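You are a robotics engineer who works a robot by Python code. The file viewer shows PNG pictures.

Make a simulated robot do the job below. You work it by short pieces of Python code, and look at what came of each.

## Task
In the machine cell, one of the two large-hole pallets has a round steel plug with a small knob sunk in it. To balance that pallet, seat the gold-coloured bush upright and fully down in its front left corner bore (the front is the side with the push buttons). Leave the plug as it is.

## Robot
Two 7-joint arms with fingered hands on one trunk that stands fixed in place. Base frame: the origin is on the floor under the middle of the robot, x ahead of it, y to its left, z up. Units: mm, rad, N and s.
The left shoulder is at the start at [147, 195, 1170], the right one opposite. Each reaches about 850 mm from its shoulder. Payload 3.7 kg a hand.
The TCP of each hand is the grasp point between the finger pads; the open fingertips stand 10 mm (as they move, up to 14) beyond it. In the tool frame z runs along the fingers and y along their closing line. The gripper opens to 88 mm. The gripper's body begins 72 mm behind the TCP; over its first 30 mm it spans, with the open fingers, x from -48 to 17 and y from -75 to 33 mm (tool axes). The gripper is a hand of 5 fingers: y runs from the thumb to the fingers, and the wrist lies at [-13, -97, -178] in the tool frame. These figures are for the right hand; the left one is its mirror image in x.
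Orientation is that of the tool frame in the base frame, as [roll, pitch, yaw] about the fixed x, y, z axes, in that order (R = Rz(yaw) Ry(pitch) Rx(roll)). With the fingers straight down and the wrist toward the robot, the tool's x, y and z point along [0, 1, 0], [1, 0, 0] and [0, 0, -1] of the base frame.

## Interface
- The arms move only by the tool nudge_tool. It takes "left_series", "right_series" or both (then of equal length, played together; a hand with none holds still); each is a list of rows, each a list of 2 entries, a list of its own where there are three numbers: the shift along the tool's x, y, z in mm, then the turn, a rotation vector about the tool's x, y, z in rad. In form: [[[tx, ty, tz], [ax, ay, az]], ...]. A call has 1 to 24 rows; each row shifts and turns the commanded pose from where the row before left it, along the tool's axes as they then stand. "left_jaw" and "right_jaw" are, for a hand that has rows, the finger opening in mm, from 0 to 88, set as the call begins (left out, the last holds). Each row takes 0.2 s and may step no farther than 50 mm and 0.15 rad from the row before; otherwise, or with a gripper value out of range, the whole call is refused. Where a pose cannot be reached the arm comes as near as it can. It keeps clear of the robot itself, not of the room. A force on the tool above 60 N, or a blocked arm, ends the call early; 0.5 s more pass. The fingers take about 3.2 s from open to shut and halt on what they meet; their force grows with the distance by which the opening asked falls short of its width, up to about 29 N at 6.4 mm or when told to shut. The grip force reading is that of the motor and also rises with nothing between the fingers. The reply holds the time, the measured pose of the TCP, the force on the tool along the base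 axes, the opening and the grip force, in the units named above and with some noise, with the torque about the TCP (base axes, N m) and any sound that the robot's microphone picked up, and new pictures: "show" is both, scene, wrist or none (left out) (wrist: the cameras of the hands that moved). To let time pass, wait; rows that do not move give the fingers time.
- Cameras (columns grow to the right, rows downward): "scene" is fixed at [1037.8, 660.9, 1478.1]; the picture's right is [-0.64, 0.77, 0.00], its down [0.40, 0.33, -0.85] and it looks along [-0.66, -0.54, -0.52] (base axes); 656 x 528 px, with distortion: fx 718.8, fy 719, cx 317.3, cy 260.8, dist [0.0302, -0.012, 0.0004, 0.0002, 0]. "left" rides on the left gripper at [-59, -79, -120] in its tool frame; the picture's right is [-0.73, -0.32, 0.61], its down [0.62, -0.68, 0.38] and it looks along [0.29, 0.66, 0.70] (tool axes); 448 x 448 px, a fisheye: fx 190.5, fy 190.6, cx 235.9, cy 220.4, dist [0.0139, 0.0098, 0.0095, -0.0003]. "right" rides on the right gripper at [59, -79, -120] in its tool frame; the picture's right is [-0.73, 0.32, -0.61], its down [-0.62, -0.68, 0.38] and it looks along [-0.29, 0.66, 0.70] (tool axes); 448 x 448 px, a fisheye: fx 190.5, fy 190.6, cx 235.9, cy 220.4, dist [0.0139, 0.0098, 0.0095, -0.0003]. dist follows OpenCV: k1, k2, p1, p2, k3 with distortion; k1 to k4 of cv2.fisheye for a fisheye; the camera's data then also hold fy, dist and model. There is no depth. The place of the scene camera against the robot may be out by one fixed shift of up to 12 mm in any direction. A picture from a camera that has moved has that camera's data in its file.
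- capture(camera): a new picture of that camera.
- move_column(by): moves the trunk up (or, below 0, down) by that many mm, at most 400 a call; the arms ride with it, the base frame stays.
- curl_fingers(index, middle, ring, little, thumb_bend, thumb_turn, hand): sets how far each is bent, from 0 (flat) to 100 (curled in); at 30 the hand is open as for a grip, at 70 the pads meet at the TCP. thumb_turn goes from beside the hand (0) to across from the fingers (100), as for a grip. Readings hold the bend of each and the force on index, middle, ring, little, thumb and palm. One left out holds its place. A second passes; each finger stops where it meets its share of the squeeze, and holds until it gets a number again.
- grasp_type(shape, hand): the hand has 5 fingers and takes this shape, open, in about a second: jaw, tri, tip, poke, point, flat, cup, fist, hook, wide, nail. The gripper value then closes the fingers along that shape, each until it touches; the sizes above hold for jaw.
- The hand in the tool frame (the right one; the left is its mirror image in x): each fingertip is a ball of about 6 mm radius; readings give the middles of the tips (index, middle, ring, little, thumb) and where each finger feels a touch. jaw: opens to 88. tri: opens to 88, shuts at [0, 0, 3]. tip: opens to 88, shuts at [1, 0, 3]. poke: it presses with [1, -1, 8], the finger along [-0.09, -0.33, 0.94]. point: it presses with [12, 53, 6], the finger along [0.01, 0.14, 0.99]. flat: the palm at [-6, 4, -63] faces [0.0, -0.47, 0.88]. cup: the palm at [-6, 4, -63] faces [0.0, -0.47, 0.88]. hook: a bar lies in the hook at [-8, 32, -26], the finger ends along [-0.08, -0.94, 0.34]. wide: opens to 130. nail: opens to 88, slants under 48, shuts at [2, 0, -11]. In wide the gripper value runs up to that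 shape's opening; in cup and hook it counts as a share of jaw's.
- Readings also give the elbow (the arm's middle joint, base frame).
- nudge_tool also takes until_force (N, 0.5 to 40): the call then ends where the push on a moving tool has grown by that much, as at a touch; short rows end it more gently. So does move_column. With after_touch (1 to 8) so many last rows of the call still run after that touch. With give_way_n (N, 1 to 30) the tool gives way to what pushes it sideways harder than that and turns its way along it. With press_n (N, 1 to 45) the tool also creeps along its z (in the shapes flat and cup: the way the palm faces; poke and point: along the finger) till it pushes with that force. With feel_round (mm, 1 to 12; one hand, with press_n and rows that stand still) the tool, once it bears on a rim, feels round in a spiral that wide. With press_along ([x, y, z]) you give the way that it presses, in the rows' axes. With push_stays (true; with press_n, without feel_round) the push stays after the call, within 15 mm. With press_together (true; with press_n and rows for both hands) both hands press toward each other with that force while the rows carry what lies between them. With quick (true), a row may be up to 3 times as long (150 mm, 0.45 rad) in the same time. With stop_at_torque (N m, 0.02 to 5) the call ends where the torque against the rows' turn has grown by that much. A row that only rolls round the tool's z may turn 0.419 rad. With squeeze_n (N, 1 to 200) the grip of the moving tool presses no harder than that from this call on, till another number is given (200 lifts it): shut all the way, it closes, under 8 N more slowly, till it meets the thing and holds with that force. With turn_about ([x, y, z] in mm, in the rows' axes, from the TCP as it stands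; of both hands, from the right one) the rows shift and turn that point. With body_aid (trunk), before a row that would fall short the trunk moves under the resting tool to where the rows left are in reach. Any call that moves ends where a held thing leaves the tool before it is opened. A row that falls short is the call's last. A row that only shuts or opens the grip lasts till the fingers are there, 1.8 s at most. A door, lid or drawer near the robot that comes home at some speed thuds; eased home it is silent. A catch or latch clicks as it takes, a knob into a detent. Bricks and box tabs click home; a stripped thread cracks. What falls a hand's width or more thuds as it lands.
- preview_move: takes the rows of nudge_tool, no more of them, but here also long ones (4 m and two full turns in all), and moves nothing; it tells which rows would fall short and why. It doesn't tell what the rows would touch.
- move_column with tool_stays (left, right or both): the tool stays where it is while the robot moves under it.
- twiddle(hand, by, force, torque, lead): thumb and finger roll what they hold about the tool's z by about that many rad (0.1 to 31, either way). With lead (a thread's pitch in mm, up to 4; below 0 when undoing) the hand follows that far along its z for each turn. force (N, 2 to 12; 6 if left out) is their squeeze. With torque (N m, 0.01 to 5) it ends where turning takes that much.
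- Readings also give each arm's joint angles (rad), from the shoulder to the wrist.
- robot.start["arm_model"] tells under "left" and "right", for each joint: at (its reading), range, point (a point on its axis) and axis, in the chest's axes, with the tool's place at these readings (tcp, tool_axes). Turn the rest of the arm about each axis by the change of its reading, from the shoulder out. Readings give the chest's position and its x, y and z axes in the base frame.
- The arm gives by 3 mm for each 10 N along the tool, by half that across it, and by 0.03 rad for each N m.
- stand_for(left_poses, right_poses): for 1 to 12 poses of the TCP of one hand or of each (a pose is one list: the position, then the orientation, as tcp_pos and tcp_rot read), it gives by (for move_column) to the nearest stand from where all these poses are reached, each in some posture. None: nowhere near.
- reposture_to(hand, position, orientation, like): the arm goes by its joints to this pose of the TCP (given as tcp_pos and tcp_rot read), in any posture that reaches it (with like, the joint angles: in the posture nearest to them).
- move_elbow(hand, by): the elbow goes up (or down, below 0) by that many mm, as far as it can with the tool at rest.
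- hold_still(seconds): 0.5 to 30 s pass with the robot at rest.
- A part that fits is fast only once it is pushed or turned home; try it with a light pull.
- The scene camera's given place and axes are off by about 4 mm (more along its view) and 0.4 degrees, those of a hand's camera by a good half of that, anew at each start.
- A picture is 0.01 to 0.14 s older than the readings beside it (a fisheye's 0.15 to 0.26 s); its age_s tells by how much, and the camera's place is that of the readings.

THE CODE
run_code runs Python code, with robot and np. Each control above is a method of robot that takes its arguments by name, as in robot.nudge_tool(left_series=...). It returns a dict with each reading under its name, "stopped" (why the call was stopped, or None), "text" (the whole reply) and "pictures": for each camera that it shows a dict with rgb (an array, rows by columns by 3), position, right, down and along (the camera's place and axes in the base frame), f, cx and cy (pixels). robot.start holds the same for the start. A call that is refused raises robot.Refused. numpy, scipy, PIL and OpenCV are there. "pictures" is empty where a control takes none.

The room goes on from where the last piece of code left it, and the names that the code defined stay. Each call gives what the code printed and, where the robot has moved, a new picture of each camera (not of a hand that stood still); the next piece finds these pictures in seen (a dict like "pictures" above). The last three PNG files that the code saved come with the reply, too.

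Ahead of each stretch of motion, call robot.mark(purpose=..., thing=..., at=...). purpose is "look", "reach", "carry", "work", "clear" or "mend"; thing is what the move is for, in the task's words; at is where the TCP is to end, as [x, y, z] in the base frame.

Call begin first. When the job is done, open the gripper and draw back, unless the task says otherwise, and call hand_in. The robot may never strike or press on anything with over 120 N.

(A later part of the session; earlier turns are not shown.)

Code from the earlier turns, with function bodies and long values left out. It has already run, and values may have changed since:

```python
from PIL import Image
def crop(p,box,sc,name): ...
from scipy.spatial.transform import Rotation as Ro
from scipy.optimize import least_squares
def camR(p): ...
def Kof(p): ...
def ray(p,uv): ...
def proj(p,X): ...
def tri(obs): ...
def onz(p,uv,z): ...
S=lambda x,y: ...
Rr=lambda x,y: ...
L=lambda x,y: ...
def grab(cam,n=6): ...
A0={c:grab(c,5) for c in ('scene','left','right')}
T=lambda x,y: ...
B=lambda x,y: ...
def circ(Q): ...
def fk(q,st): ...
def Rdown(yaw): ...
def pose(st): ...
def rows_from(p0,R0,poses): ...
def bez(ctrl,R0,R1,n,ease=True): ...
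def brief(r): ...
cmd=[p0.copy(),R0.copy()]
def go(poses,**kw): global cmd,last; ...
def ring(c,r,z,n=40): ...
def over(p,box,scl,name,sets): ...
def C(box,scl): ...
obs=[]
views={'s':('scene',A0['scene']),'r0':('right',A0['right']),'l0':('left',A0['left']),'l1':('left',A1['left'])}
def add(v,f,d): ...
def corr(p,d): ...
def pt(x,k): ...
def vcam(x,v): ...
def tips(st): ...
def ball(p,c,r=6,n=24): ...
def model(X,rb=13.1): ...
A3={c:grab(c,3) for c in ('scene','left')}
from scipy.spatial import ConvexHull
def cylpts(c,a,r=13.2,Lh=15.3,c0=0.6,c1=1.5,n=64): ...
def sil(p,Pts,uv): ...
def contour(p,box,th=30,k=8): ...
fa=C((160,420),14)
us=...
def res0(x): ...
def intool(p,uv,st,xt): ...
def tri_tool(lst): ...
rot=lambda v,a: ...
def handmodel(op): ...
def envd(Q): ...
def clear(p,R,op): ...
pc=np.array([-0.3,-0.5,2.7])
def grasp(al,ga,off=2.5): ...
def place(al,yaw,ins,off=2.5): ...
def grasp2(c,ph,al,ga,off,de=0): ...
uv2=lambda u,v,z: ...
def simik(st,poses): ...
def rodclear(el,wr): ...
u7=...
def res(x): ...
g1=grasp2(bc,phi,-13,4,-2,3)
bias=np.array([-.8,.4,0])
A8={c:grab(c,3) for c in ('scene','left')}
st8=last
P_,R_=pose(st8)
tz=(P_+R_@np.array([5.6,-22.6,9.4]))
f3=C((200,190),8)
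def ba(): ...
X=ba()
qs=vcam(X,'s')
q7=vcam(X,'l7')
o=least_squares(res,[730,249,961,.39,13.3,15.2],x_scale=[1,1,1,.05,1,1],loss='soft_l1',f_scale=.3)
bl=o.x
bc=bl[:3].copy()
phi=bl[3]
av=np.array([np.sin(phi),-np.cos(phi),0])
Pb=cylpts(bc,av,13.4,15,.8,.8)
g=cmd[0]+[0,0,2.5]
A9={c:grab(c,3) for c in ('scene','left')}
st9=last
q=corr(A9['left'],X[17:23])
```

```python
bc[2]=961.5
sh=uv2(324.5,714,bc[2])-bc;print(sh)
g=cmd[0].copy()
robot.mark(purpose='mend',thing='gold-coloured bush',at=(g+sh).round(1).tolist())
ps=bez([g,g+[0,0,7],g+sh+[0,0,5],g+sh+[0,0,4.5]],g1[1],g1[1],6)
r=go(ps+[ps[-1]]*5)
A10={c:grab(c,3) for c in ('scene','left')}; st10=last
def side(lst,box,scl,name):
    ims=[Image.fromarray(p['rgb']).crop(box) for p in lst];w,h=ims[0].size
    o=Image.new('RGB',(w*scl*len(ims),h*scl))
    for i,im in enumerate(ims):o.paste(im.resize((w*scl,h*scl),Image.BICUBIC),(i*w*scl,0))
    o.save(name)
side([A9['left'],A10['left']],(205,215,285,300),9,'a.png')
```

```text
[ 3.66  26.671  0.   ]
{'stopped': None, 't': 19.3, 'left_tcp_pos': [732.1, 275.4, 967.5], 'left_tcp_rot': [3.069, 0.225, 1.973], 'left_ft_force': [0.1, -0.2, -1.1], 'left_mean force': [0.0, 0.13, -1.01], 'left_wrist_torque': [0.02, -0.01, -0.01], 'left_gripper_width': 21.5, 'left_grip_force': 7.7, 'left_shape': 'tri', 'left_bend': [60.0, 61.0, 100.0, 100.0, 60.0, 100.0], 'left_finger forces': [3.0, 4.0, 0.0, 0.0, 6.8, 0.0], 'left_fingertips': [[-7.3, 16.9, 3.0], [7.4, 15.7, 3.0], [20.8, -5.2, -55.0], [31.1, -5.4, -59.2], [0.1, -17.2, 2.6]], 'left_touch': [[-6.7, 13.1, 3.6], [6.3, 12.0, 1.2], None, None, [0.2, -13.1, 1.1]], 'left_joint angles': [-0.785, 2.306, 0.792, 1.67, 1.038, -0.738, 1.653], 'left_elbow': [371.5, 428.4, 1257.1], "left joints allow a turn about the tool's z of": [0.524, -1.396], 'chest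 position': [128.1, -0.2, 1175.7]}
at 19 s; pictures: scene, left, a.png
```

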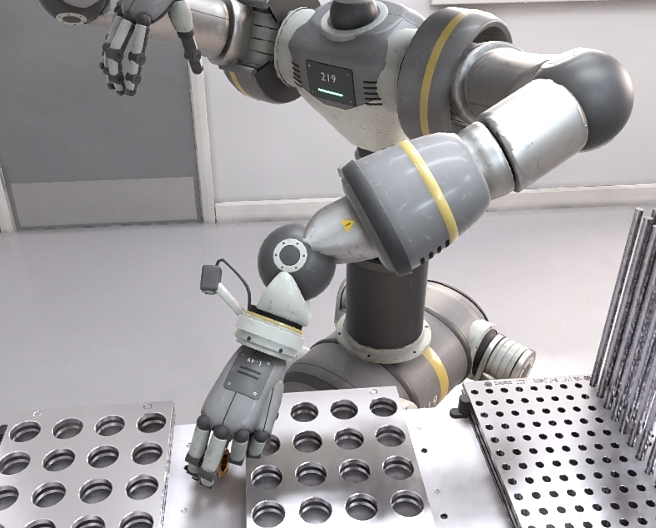

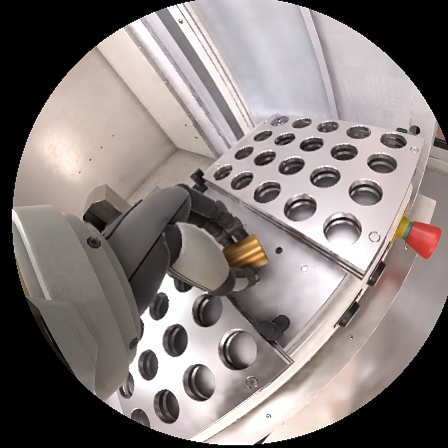

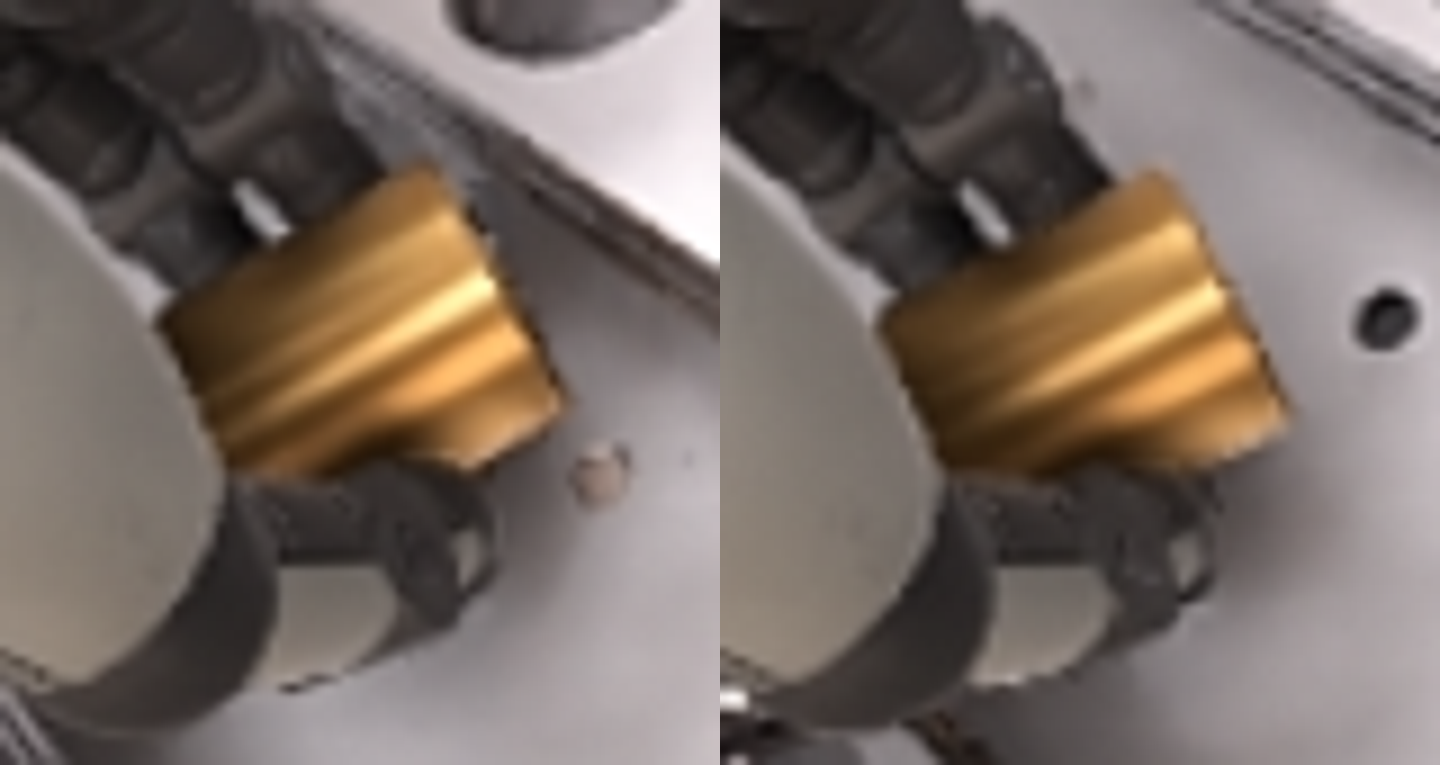

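```python
r=robot.hold_still(seconds=3);brief(r);last=r
A11={c:grab(c,3) for c in ('scene','left')}; st11=last
side([A10['left'],A11['left']],(205,215,285,300),9,'a.png')
```

```text
{'stopped': None, 't': 22.3, 'left_tcp_pos': [732.1, 275.4, 967.5], 'left_tcp_rot': [3.069, 0.225, 1.973], 'left_ft_force': [0.4, 0.2, -0.6], 'left_mean force': [-0.03, 0.03, -1.0], 'left_wrist_torque': [0.02, 0.02, -0.03], 'left_gripper_width': 21.5, 'left_grip_force': 8.1, 'left_shape': 'tri', 'left_bend': [60.0, 61.0, 100.0, 100.0, 60.0, 100.0], 'left_finger forces': [3.0, 3.9, 0.0, 0.1, 6.7, 0.0], 'left_fingertips': [[-7.3, 16.9, 3.0], [7.4, 15.7, 3.0], [20.8, -5.2, -55.0], [31.1, -5.4, -59.2], [0.1, -17.2, 2.6]], 'left_touch': [[-6.1, 12.6, 4.4], [6.6, 12.2, 1.3], None, None, [-0.8, -13.3, 1.8]], 'left_joint angles': [-0.785, 2.307, 0.792, 1.67, 1.038, -0.738, 1.653], 'left_elbow': [371.5, 428.4, 1257.1], 'chest position': [128.1, -0.2, 1175.7]}
at 22 s; pictures: scene, a.png
```

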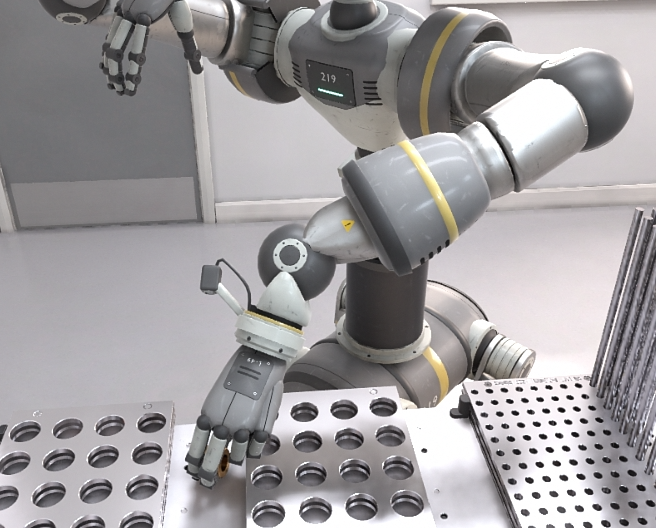

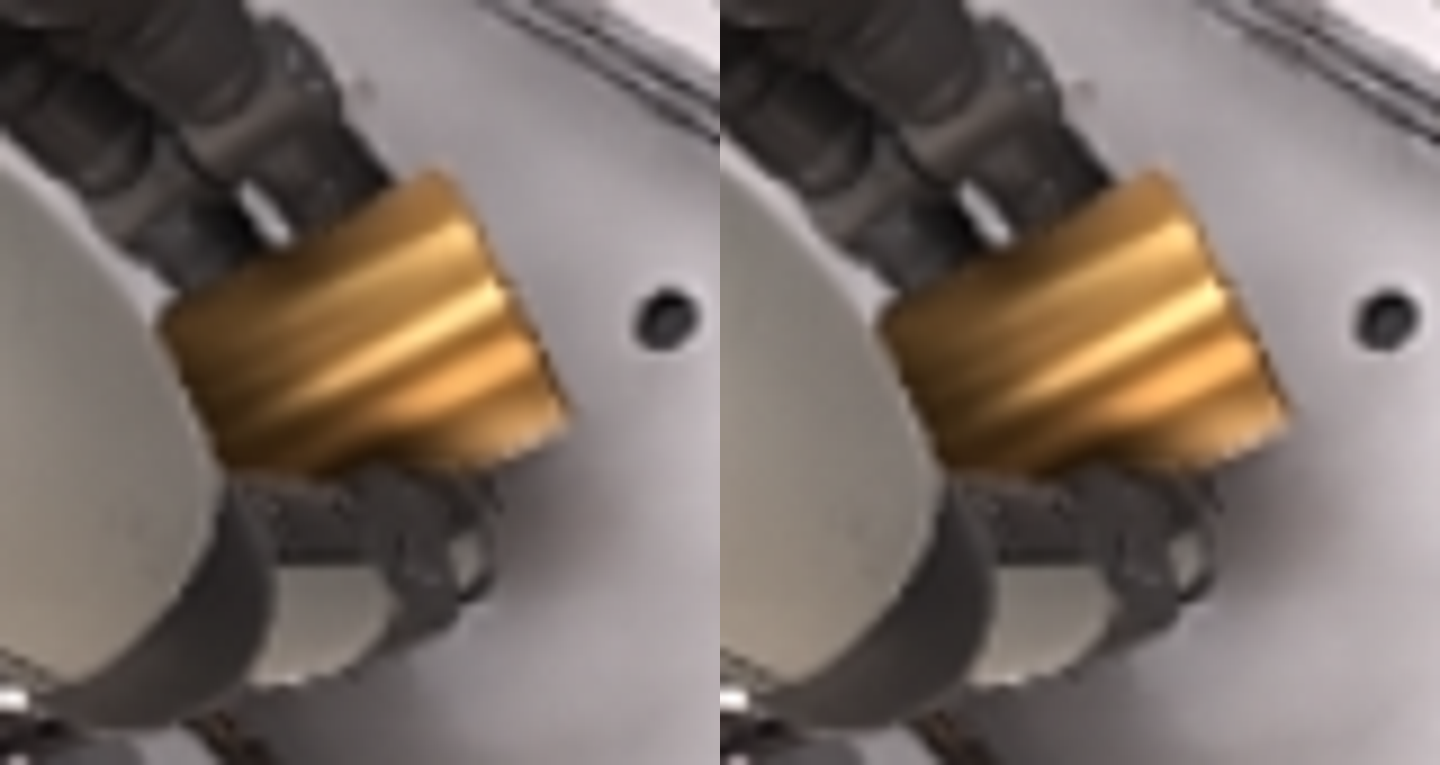

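```python
g=cmd[0].copy()
r=go([(g-[0,0,2],g1[1]),(g-[0,0,3.5],g1[1])]+[(g-[0,0,4.3],g1[1])]*4)
if r['left_mean force'][2]>-0.45:
    r=go([tuple(cmd)]*3,left_jaw=30)
A12={c:grab(c,3) for c in ('scene','left')}; st12=last
q=corr(A12['left'],X[17:23]);Pb=cylpts(bc+sh,av,13.4,15,.8,.8);over(q,(200,190,310,310),8,'b.png',model(X)[:-2]+[(Pb,'blue')])
```

```text
{'stopped': None, 't': 23.6, 'left_tcp_pos': [733.9, 276.8, 964.2], 'left_tcp_rot': [3.069, 0.225, 1.973], 'left_ft_force': [-0.3, -0.4, -0.5], 'left_mean force': [-0.16, -0.07, -0.4], 'left_wrist_torque': [-0.01, -0.02, 0.05], 'left_gripper_width': 21.5, 'left_grip_force': 8.4, 'left_shape': 'tri', 'left_bend': [60.0, 61.0, 100.0, 100.0, 60.0, 100.0], 'left_finger forces': [3.3, 4.0, 0.1, 0.0, 6.8, 0.0], 'left_fingertips': [[-7.3, 16.9, 3.0], [7.4, 15.7, 3.0], [20.8, -5.2, -55.0], [31.1, -5.4, -59.2], [0.1, -17.2, 2.6]], 'left_touch': [[-6.5, 13.4, 3.2], [6.6, 11.2, 1.9], None, None, [-0.3, -12.6, 1.4]], 'left_joint angles': [-0.796, 2.307, 0.791, 1.667, 1.026, -0.733, 1.663], 'left_elbow': [371.9, 428.1, 1253.1], "left joints allow a turn about the tool's z of": [0.524, -1.396], 'chest position': [128.0, -0.2, 1175.8]}
{'stopped': None, 't': 25.5, 'left_tcp_pos': [733.8, 276.7, 964.4], 'left_tcp_rot': [3.069, 0.225, 1.973], 'left_ft_force': [-1.3, 0.4, 0.2], 'left_mean force': [-0.27, -0.06, -0.32], 'left_wrist_torque': [0.02, -0.02, -0.01], 'left_gripper_width': 29.1, 'left_grip_force': 0.1, 'left_shape': 'tri', 'left_bend': [56.0, 56.0, 96.0, 97.0, 57.0, 100.0], 'left_finger forces': [0.0, 0.0, 0.0, 0.0, 0.0, 0.1], 'left_fingertips': [[-6.7, 21.1, 3.2], [7.4, 20.6, 4.0], [21.5, -6.2, -46.9], [30.7, -5.5, -53.3], [0.5, -20.9, 3.1]], 'left_joint angles': [-0.794, 2.307, 0.791, 1.667, 1.026, -0.733, 1.662], 'left_elbow':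 [371.9, 428.1, 1253.1], "left joints allow a turn about the tool's z of": [0.524, -1.396], 'chest position': [128.0, -0.2, 1175.8]}
at 26 s; pictures: scene, left, b.png
```

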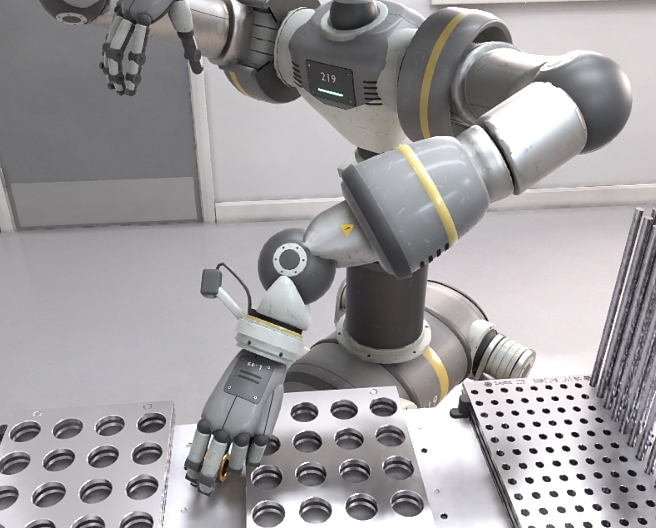

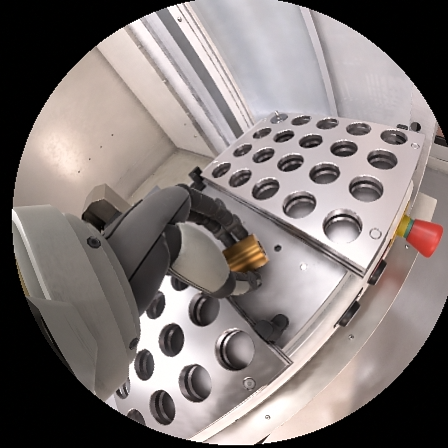

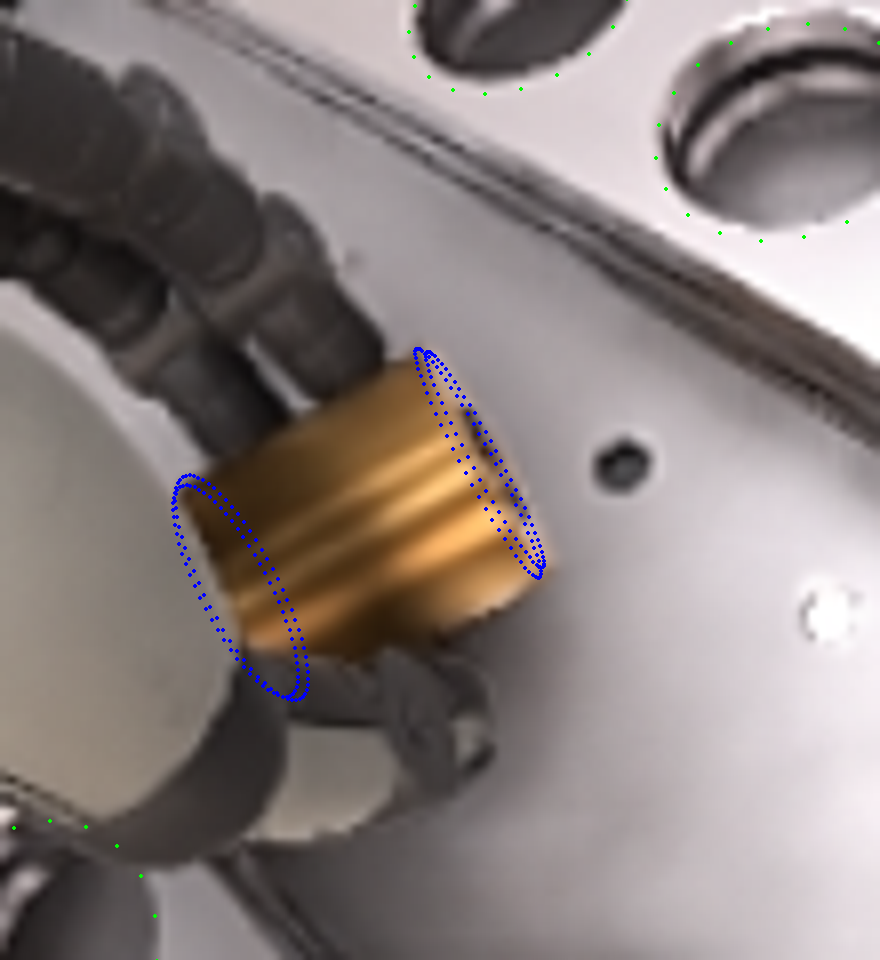

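```python
b2=bc+sh;phi2=0.38
bias=np.array([1.1,1.0,-.3])
def pivot(p0,R0,p1,R1,n,ctrl=(),pv=None,ease=True):
    pv=pc if pv is None else pv
    a=p0+R0@pv;b=p1+R1@pv
    return [(c-R@pv,R) for c,R in bez([a]+list(ctrl)+[b],R0,R1,n,ease)]
ok=False
for al,ga in((35,6),(35,7),(34,7),(33,7),(32,7)):
    g2=grasp2(b2,phi2,al,ga,3)
    ps=pivot(cmd[0],cmd[1],g2[0]+bias+[0,0,2],g2[1],14,[b2+bias+[0,0,5]])
    t=robot.preview_move(left_series=rows_from(cmd[0],cmd[1],ps+[(g2[0]+bias-[0,0,1],g2[1])]))['text'].split('\n')[0];print(al,ga,t[:120],clear(*g2,29))
    if 'every row' in t: ok=True;break
if ok:
    robot.mark(purpose='mend',thing='gold-coloured bush',at=g2[0].round(1).tolist())
    r=go(ps)
    A13={c:grab(c,3) for c in ('scene','left')}; st13=last
    q=corr(A13['left'],X[17:23]);over(q,(200,190,310,310),8,'b.png',model(X)[:-2]+[(Pb,'blue')])
    q=corr(A13['scene'],X[11:17]);over(q,(145,410,255,520),9,'a.png',[(Pb,'blue')]+[(ball(q,t),'yellow') for t in tips(st13)[[0,1,4]]])
```

```text
35 6 every row is in reach {'idx': 1.7, 'mid': 11.4, 'thumb': 3.1, 'ring': 34.3, 'lit': 37.5, 'cam': 46.3, 'wrist': 50.5}
{'stopped': None, 't': 28.6, 'left_tcp_pos': [734.6, 274.5, 967.5], 'left_tcp_rot': [3.013, -0.577, 2.017], 'left_ft_force': [0.7, -0.6, 0.0], 'left_wrist_torque': [-0.01, -0.01, -0.01], 'left_gripper_width': 29.1, 'left_grip_force': 0.0, 'left_shape': 'tri', 'left_bend': [56.0, 56.0, 95.0, 96.0, 57.0, 100.0], 'left_finger forces': [0.0, 0.0, 0.0, 0.1, 0.0, 0.0], 'left_fingertips': [[-6.7, 21.1, 3.2], [7.4, 20.6, 4.0], [21.4, -5.9, -45.9], [31.1, -6.8, -51.9], [1.2, -22.6, 3.6]], 'left_joint angles': [-1.148, 2.56, 1.251, 1.449, 0.787, -1.588, 1.161], 'left_elbow': [440.0, 353.1, 1185.8], "left joints allow a turn about the tool's z of": [1.571, 0.0], 'chest position':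 [127.7, -0.2, 1175.8]}
at 29 s; pictures: scene, left, b.png, a.png
```

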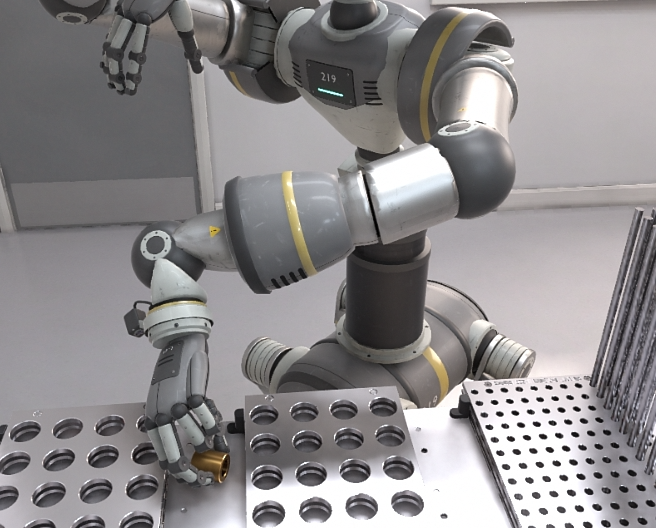

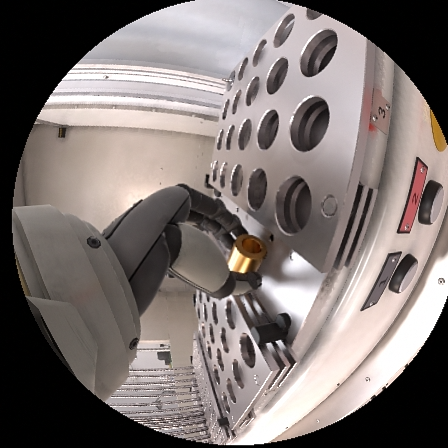

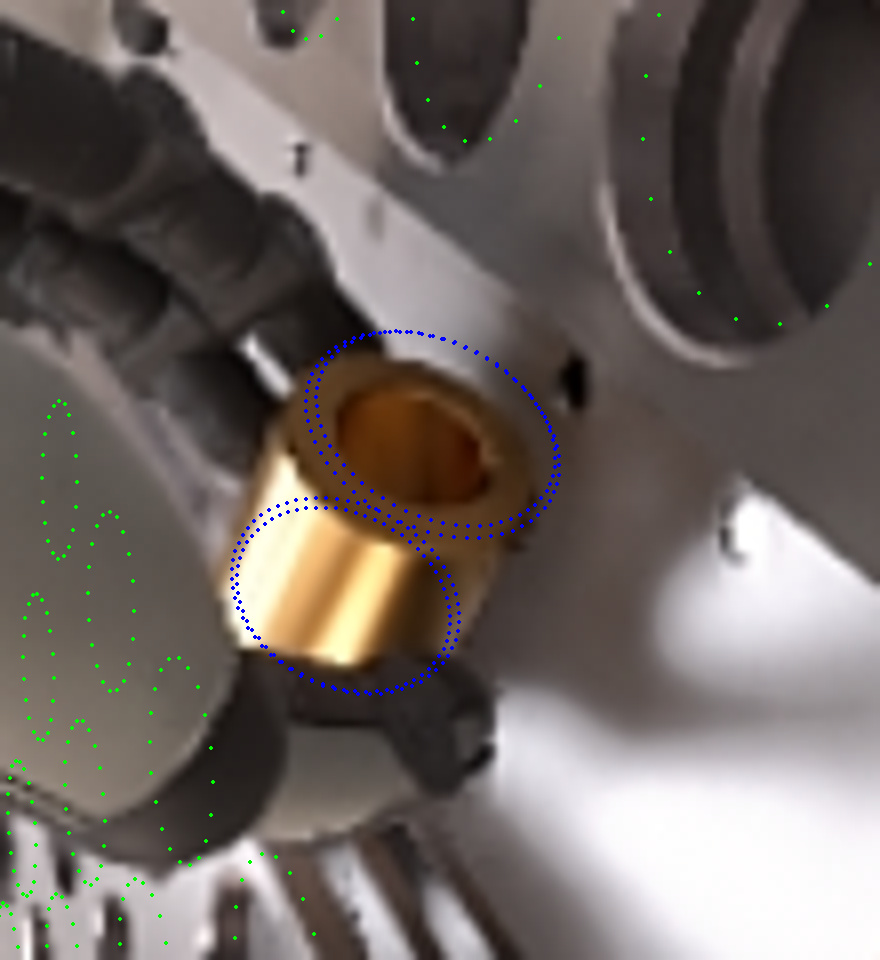

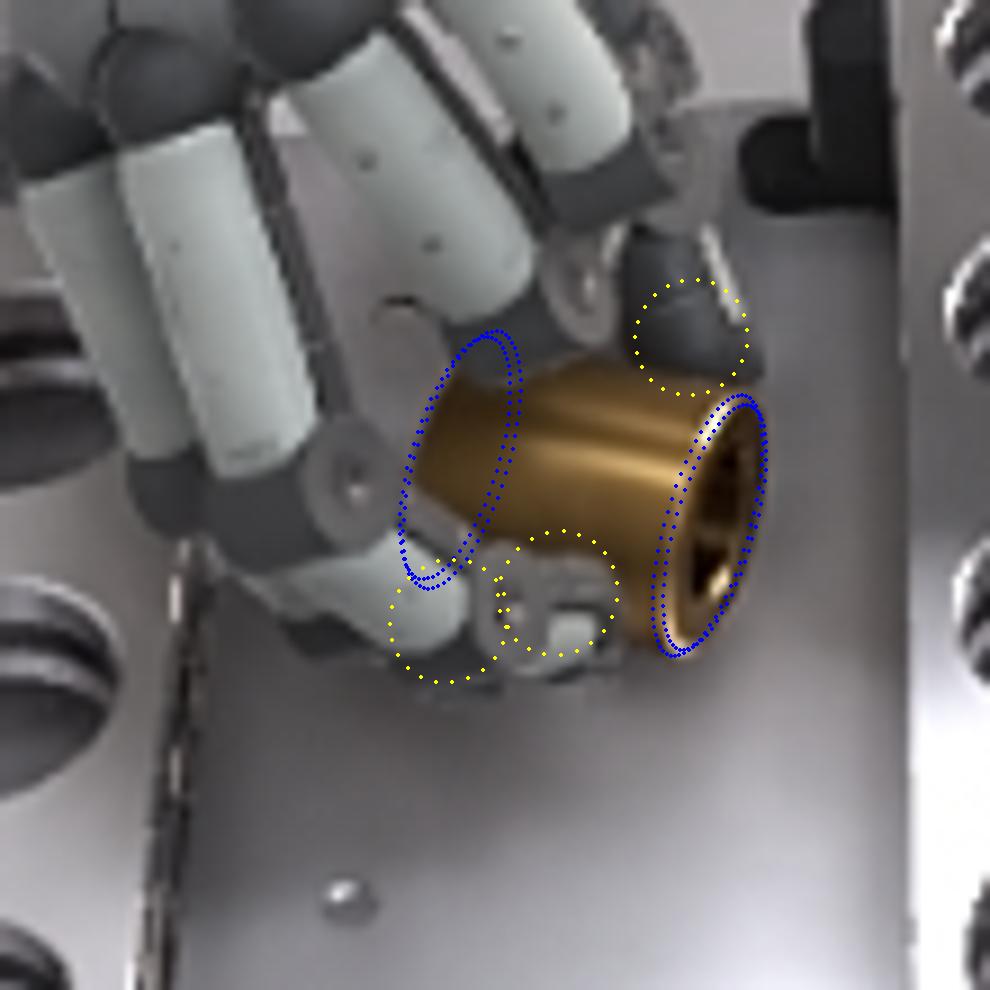

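```python
A14={c:grab(c,3) for c in ('scene','left')}
print(np.abs(A14['left']['flt']-A13['left']['flt']).mean(),A13['left']['position'],A14['left']['position'])
print('wanted',g2[0]+[0,0,2],Ro.from_matrix(g2[1]).as_euler('xyz'), Ro.from_matrix(pose(st13)[1]@g2[1].T).as_rotvec())
q=corr(A14['left'],X[17:23]);over(q,(220,20,360,250),5,'a.png',model(X)[:-2])
crop(A14['left'],(220,225,280,290),15,'b.png')
q=corr(A14['left'],X[17:23]);over(q,(190,290,300,410),8,'c.png',model(X)[:-2])
```

```text
2.6921076698908735 [ 695.2  135.6 1026.4] [ 695.2  135.6 1026.4]
wanted [736.157 271.514 965.923] [ 3.014 -0.607  2.024] [-0.027 -0.014 -0.007]
at 29 s; pictures: a.png, b.png, c.png
```

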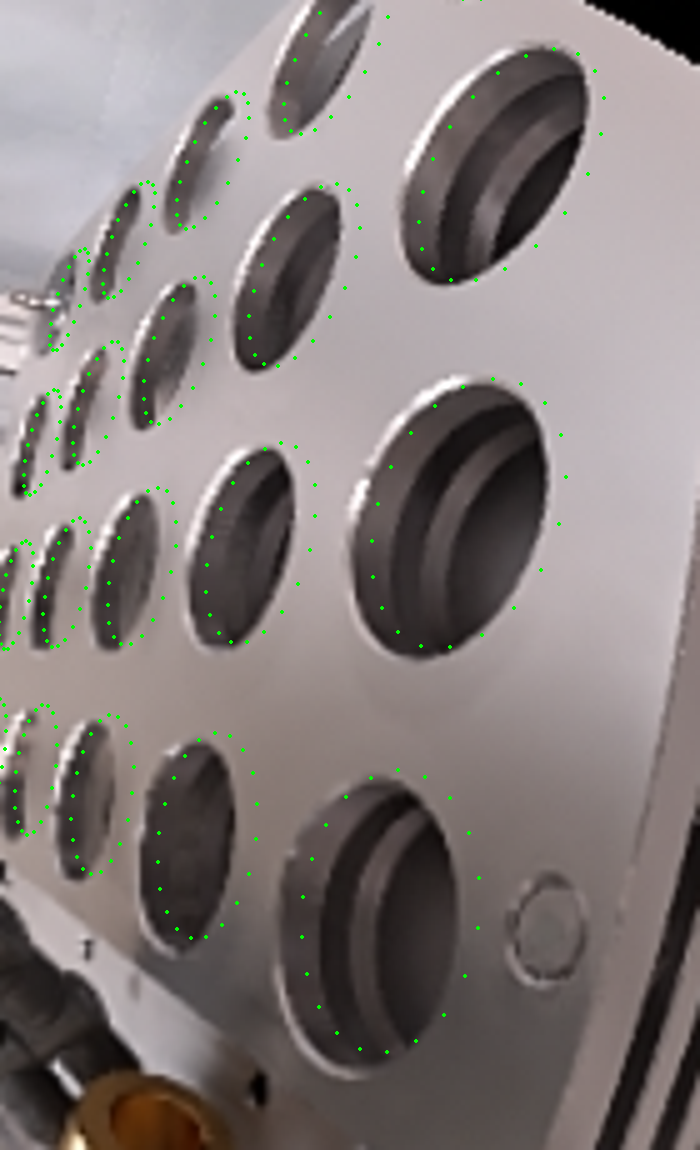

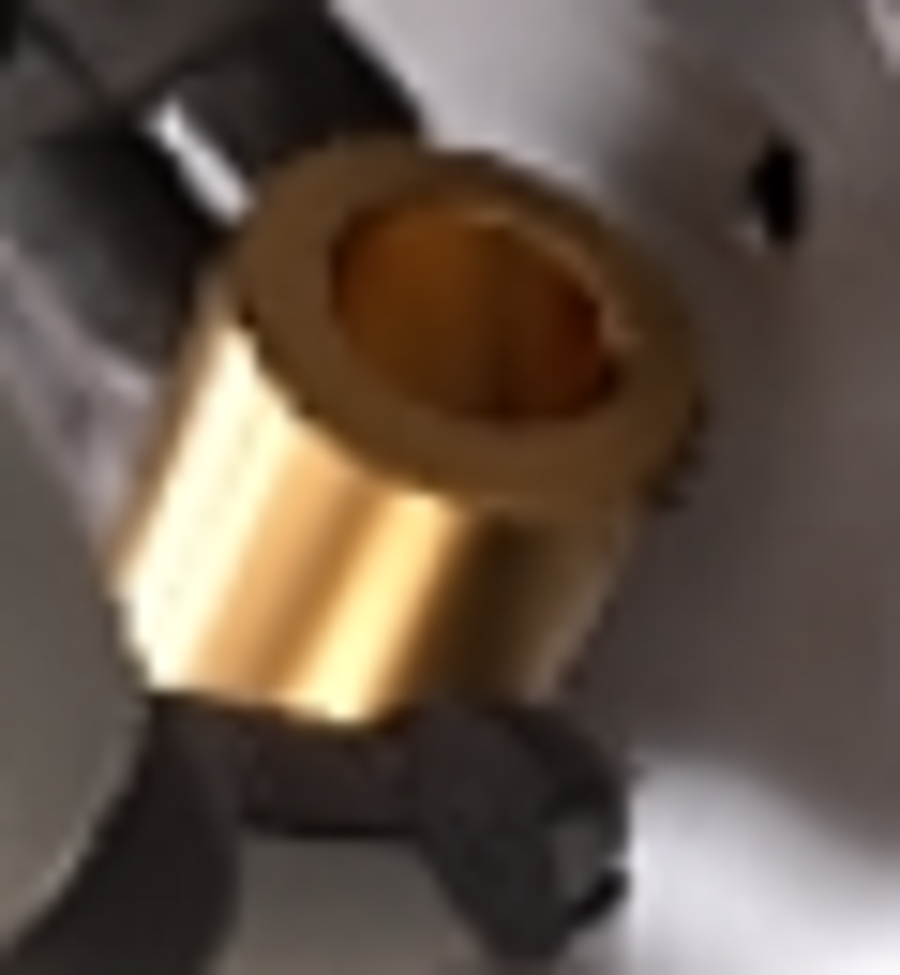

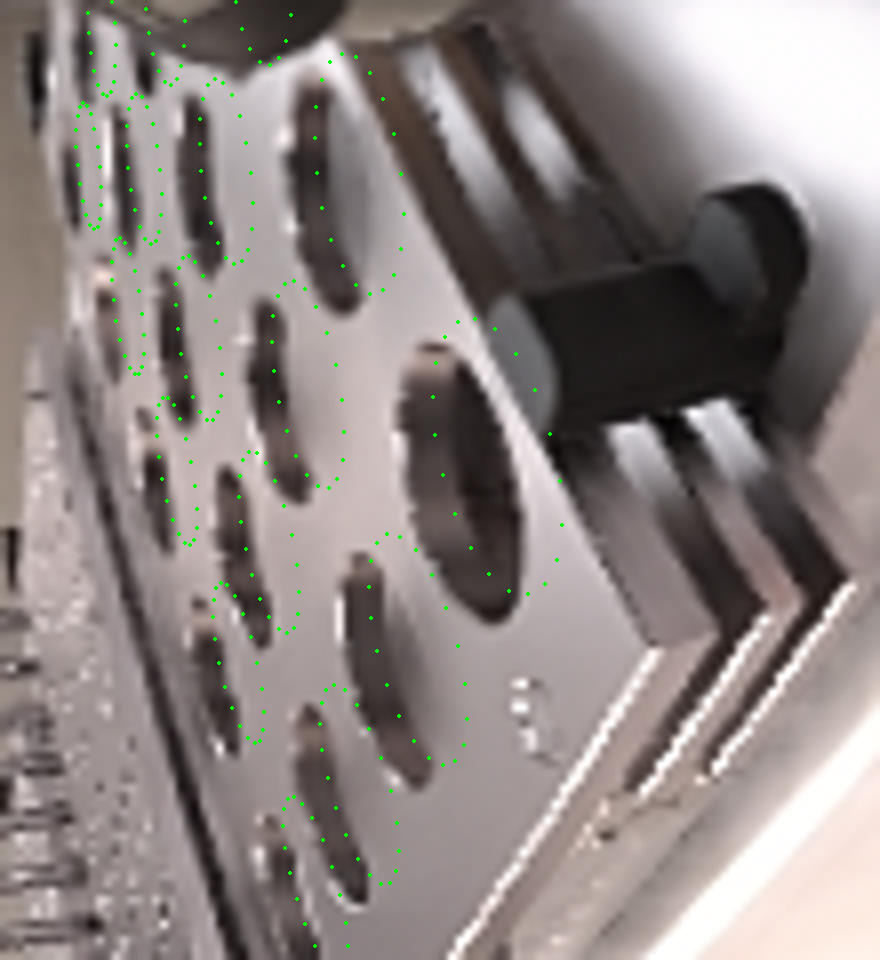

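```python
r=robot.hold_still(seconds=0.5);brief(r);last=r;st14=r
A14={c:grab(c,3) for c in ('scene','left')}
print(A14['left']['position'],Ro.from_matrix(pose(r)[1]@g2[1].T).as_rotvec())
q=corr(A14['left'],X[17:23]);over(q,(200,60,360,300),5,'a.png',model(X)[:-2]+[(Pb,'blue')])
```

```text
{'stopped': None, 't': 29.1, 'left_tcp_pos': [735.0, 273.9, 967.1], 'left_tcp_rot': [3.015, -0.577, 2.016], 'left_ft_force': [-0.9, 0.4, -1.0], 'left_mean force': [-0.61, 0.15, 0.1], 'left_wrist_torque': [0.01, -0.03, 0.0], 'left_gripper_width': 29.1, 'left_grip_force': 0.0, 'left_shape': 'tri', 'left_bend': [56.0, 56.0, 95.0, 96.0, 57.0, 100.0], 'left_finger forces': [0.0, 0.0, 0.1, 0.0, 0.1, 0.0], 'left_fingertips': [[-6.7, 21.1, 3.2], [7.4, 20.6, 4.0], [21.4, -5.9, -45.9], [31.1, -6.8, -51.9], [1.2, -22.6, 3.6]], 'left_joint angles': [-1.148, 2.56, 1.25, 1.449, 0.789, -1.587, 1.162], 'left_elbow': [440.0, 353.1, 1185.8], 'chest position': [128.0, -0.2, 1175.7]}
[ 695.4  135.4 1025.9] [-0.027 -0.012 -0.007]
at 29 s; pictures: scene, a.png
```

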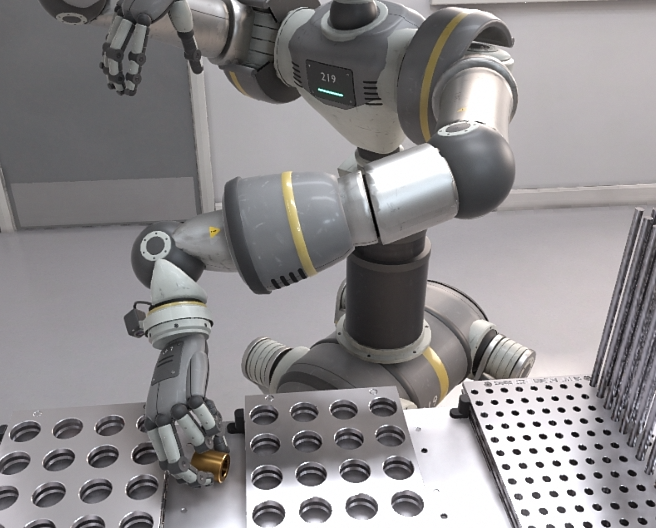

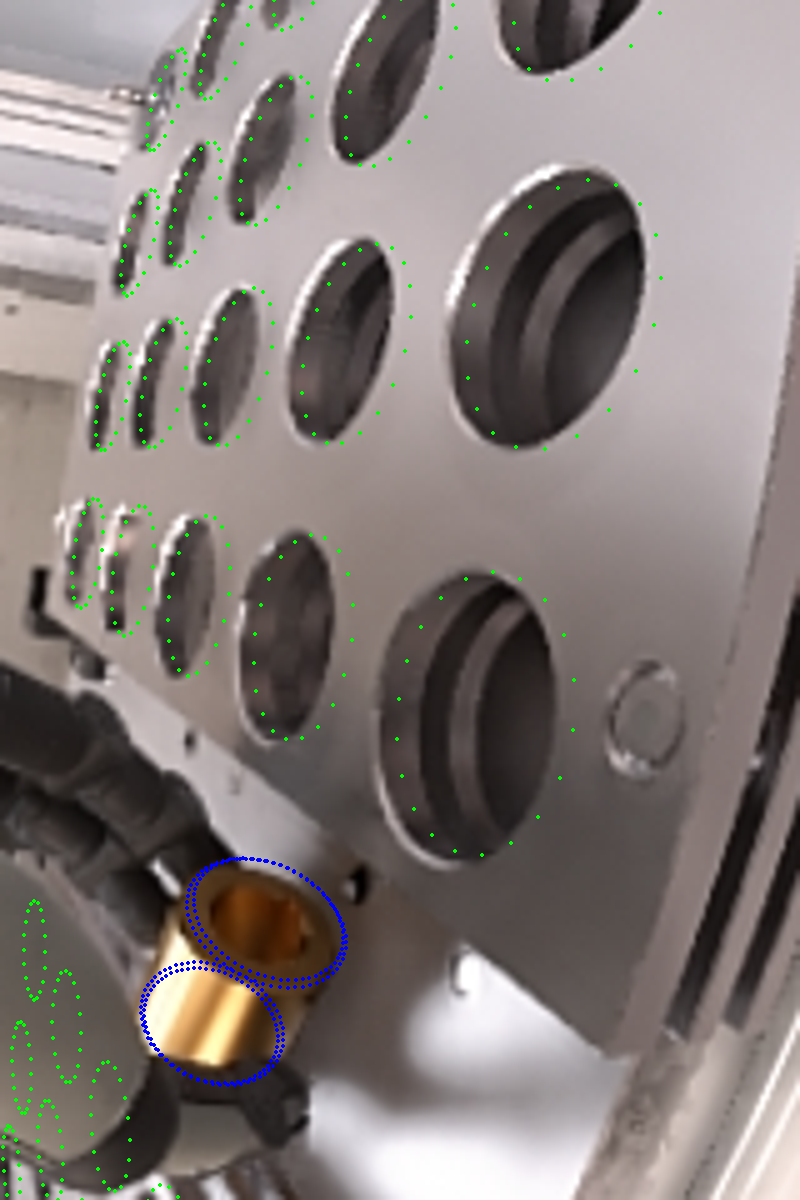

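```python
views['l14']=('left',A14['left']);f14=C((200,60),5)
add('l14',f14,{(1,0,2):(185,595),(1,1,2):(225,365),(1,1,3):(154,384),(1,2,2):(261,149),(1,2,3):(186,203),(1,1,4):(105,396),(1,2,4):(132,242)})
rims=[]
def addrim(v,f,k,L_): rims.append((v,k,np.array([f(*a) for a in L_])))
addrim('l14',f14,(1,0,0),[(478,571),(525,595),(552,660),(555,740),(535,815),(490,857),(440,864),(398,825),(378,750),(384,665),(420,600)])
addrim('l14',f14,(1,1,0),[(575,168),(625,190),(646,255),(634,335),(590,410),(520,448),(470,425),(450,350),(465,270),(510,200)])
addrim('l14',f14,(1,0,1),[(298,531),(328,560),(333,630),(316,705),(278,742),(248,715),(240,650),(258,570)])
addrim('l14',f14,(1,1,1),[(365,239),(392,280),(385,350),(358,415),(325,442),(295,415),(290,360),(318,280)])
def cdist(q,Cp,uv):
    H=ConvexHull(proj(q,Cp));return (uv@H.equations[:,:2].T+H.equations[:,2]).max(1)
def ba(zs=.6):
    x0=np.r_[X[:29],np.zeros(6*len(views))]
    def res(x):
        cs={v:vcam(x,v) for v in views}
        r=[(proj(cs[v],pt(x,k))-uv)/0.3 for v,k,uv in obs]
        r+=[cdist(cs[v],ring(pt(x,k),14.2,x[7],90),uv)/.4 for v,k,uv in rims]
        r+=[x[11:14]/5,x[14:17]/.006,x[17:20]/2.5,x[20:23]/.005,x[23:26]/2.5,x[26:29]/.005,[(x[7]-(tz[2]+21.5))/zs],(x[8:10]-[680.3,382.5])/.7]
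        r+=[(x[29:].reshape(-1,6)/[.7,.7,.7,.003,.003,.003]).ravel()]
        return np.concatenate(r)
    o=least_squares(res,x0,x_scale='jac',max_nfev=15)
    print('rms',np.sqrt(np.mean(o.fun[:2*len(obs)]**2))*.3,o.cost);print(o.x[:11]);print(o.x[11:29].reshape(3,6))
    for v,d in zip(views,o.x[29:].reshape(-1,6)):print(v,d)
    return o.x
X=ba();qs=vcam(X,'s');q14=vcam(X,'l14')
over(q14,(220,225,280,290),15,'a.png',[(Pb,'blue')])
q=dict(qs);q['rgb']=A14['scene']['rgb'];over(q,(165,430,245,505),12,'b.png',[(Pb,'blue')]+[(ball(q,t),'yellow') for t in tips(st14)[[0,1,4]]])
```

```text
rms 0.19296578601672493 80.42700563750934
[ 572.883  359.597  738.61   195.931    0.79     0.789   40.512  970.11   680.156  381.262 1000.412]
[[-2.778 -3.011 -1.231 -0.001  0.    -0.003]
 [-1.662 -1.622 -1.674 -0.006  0.006  0.   ]
 [ 0.723 -2.567 -0.671 -0.003  0.002 -0.004]]
s [-0.054 -0.059 -0.024 -0.     0.    -0.001]
r0 [ 0.058 -0.201 -0.053 -0.001  0.001 -0.002]
l0 [ 0.023 -0.336  0.169 -0.001  0.002 -0.001]
l1 [ 0.023  0.549  0.867 -0.005 -0.    -0.001]
l2 [-0.451  0.192 -1.08  -0.001  0.002 -0.001]
l6 [ 0.  0. -0. -0.  0. -0.]
l7 [-0.398  0.175 -0.256  0.002  0.001  0.005]
l3 [-0.741 -0.313 -0.912  0.003 -0.     0.   ]
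l8 [-0.074 -0.023  0.011  0.    -0.    -0.   ]
l14 [ 1.488 -0.37   1.069 -0.    -0.002 -0.002]
at 29 s; pictures: a.png, b.png
```

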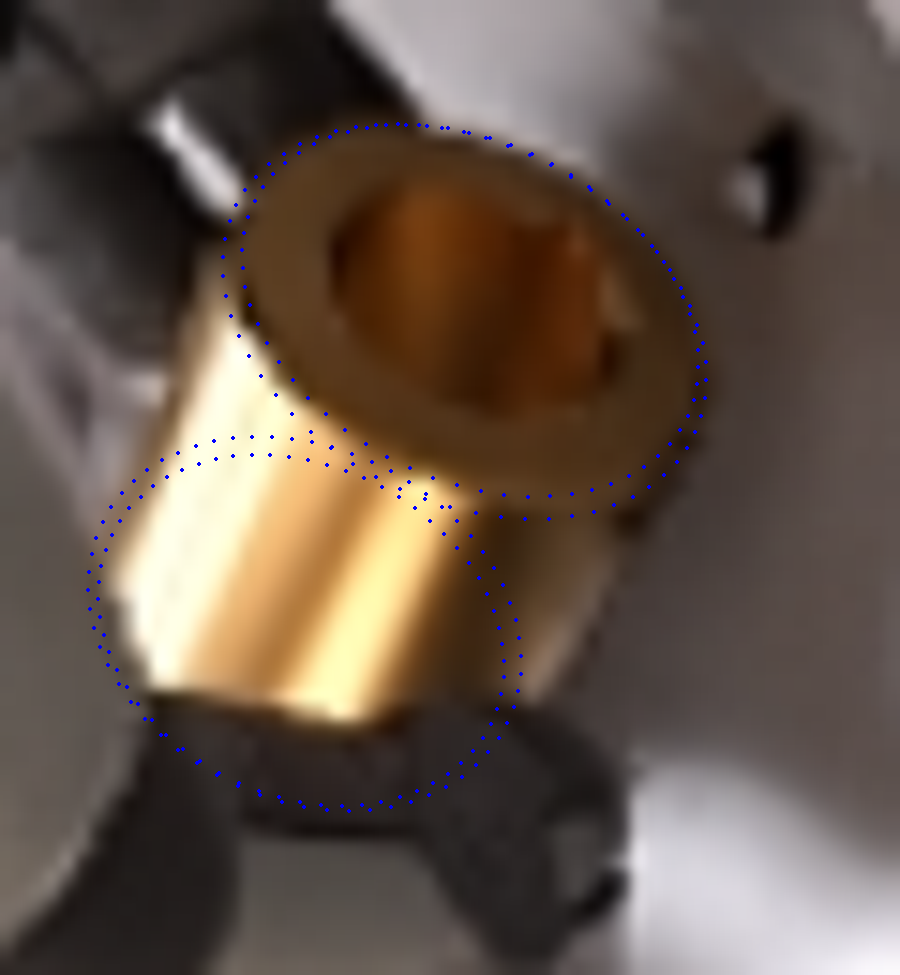

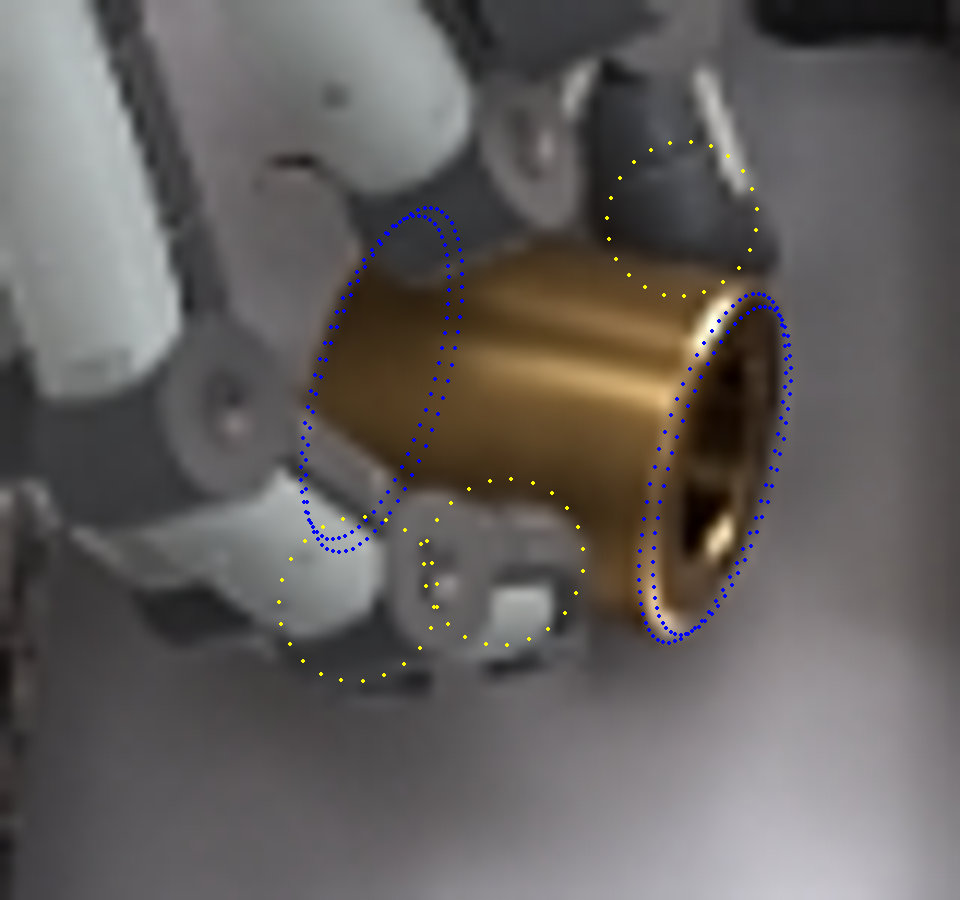

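```python
fA=C((220,225),15);fB=C((165,430),12)
u14=np.array([fA(*a) for a in [(260,185),(310,145),(390,130),(480,145),(570,185),(650,255),(695,330),(706,410),(680,475),(620,570),(545,690),(115,565),(165,420),(215,270)]])
us2=np.array([fB(*a) for a in [(360,258),(328,325),(308,400),(570,238),(680,270),(750,290),(780,320),(789,390),(772,490),(735,580),(700,625),(668,642),(610,625)]])
def res(x):
    a=np.array([np.sin(x[3]),-np.cos(x[3]),0]);Pts=cylpts(x[:3],a,x[4],x[5],.8,.8)
    return np.r_[sil(qs,Pts,us2),sil(q14,Pts,u14)]
o=least_squares(res,[734,275,961,.39,13.3,15.2],x_scale=[1,1,1,.05,1,1],loss='soft_l1',f_scale=.3);print(o.x,o.fun.std());b2=o.x[:3];phi2=o.x[3]
Rm=np.mean([Rdown(0).T@camR(A0['left'])],0);U,_,Vt=np.linalg.svd(Rm);Rm=U@Vt
pm=np.array([-59,-79,-120.])
def toolpose(q):
    Rc=Rm@Ro.from_rotvec(X[20:23]).as_matrix();p_=pm+Rm@X[17:20]
    R=camR(q)@Rc.T;return q['position']-R@p_,R
a2=np.array([np.sin(phi2),-np.cos(phi2),0]);w2=np.array([np.cos(phi2),np.sin(phi2),0]);Bf=np.array([a2,w2,[0,0,1]])
for P_,R_ in (pose(st14),toolpose(q14)):
    print(P_,Ro.from_matrix(R_).as_euler('xyz'));print(((np.array(st14['left_fingertips'])[[0,1,4]]@R_.T+P_-b2)@Bf.T).round(1))
```

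```text
[733.927 275.162 961.377   0.365  13.37   14.938] 0.38287205869105156
[735.  273.9 967.1] [ 3.015 -0.577  2.016]
[[  5.2  22.2   1.6]
 [ -7.1  20.9   8.6]
 [ -1.2 -21.7   1. ]]
[733.807 274.081 964.79 ] [ 3.015 -0.576  2.014]
[[  4.6  21.2  -0.7]
 [ -7.6  19.8   6.3]
 [ -1.8 -22.7  -1.3]]
at 29 s; pictures: none, as the robot has not moved
```

```python
g2=grasp2(b2,phi2,34,8,3.3)
tgt=g2[0]+bias+[.6,-.6,1.2];print(cmd[0],tgt)
r=go(bez([cmd[0],tgt],cmd[1],g2[1],3)+[(tgt,g2[1])]*2)
A15={c:grab(c,3) for c in ('scene','left')}; st15=last
P_,R_=pose(st15);print(((np.array(st15['left_fingertips'])[[0,1,4]]@R_.T+P_-[.6,0,1.8]-b2)@Bf.T).round(1))
Pb=cylpts(b2,a2,13.3,15,.8,.8)
q=corr(corr(A15['left'],X[17:23]),X[-6:]);over(q,(200,150,330,300),7,'a.png',model(X)[:-2]+[(Pb,'blue')])
q=dict(qs);q['rgb']=A15['scene']['rgb'];over(q,(165,430,245,505),12,'b.png',[(Pb,'blue')]+[(ball(q,t),'yellow') for t in tips(st15)[[0,1,4]]])
```

```text
[737.257 272.514 965.623] [737.403 271.358 964.729]
{'stopped': None, 't': 30.2, 'left_tcp_pos': [734.8, 273.5, 966.8], 'left_tcp_rot': [2.976, -0.561, 2.016], 'left_ft_force': [-0.8, -0.2, 0.2], 'left_mean force': [0.08, -0.45, 0.0], 'left_wrist_torque': [-0.03, 0.02, 0.01], 'left_gripper_width': 29.1, 'left_grip_force': 0.0, 'left_shape': 'tri', 'left_bend': [56.0, 56.0, 95.0, 96.0, 57.0, 100.0], 'left_finger forces': [0.0, 0.0, 0.0, 0.1, 0.1, 0.1], 'left_fingertips': [[-6.7, 21.1, 3.2], [7.4, 20.6, 4.0], [21.4, -5.9, -45.9], [31.1, -6.8, -51.9], [1.2, -22.6, 3.6]], 'left_joint angles': [-1.117, 2.557, 1.196, 1.484, 0.782, -1.559, 1.213], 'left_elbow': [438.5, 357.0, 1194.8], "left joints allow a turn about the tool's z of": [1.571, 0.0], 'chest position': [128.5, -0.2, 1175.4]}
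[[  5.8  21.4   0.3]
 [ -6.6  20.    7.1]
 [ -1.5 -22.4  -1.9]]
at 30 s; pictures: scene, a.png, b.png
```

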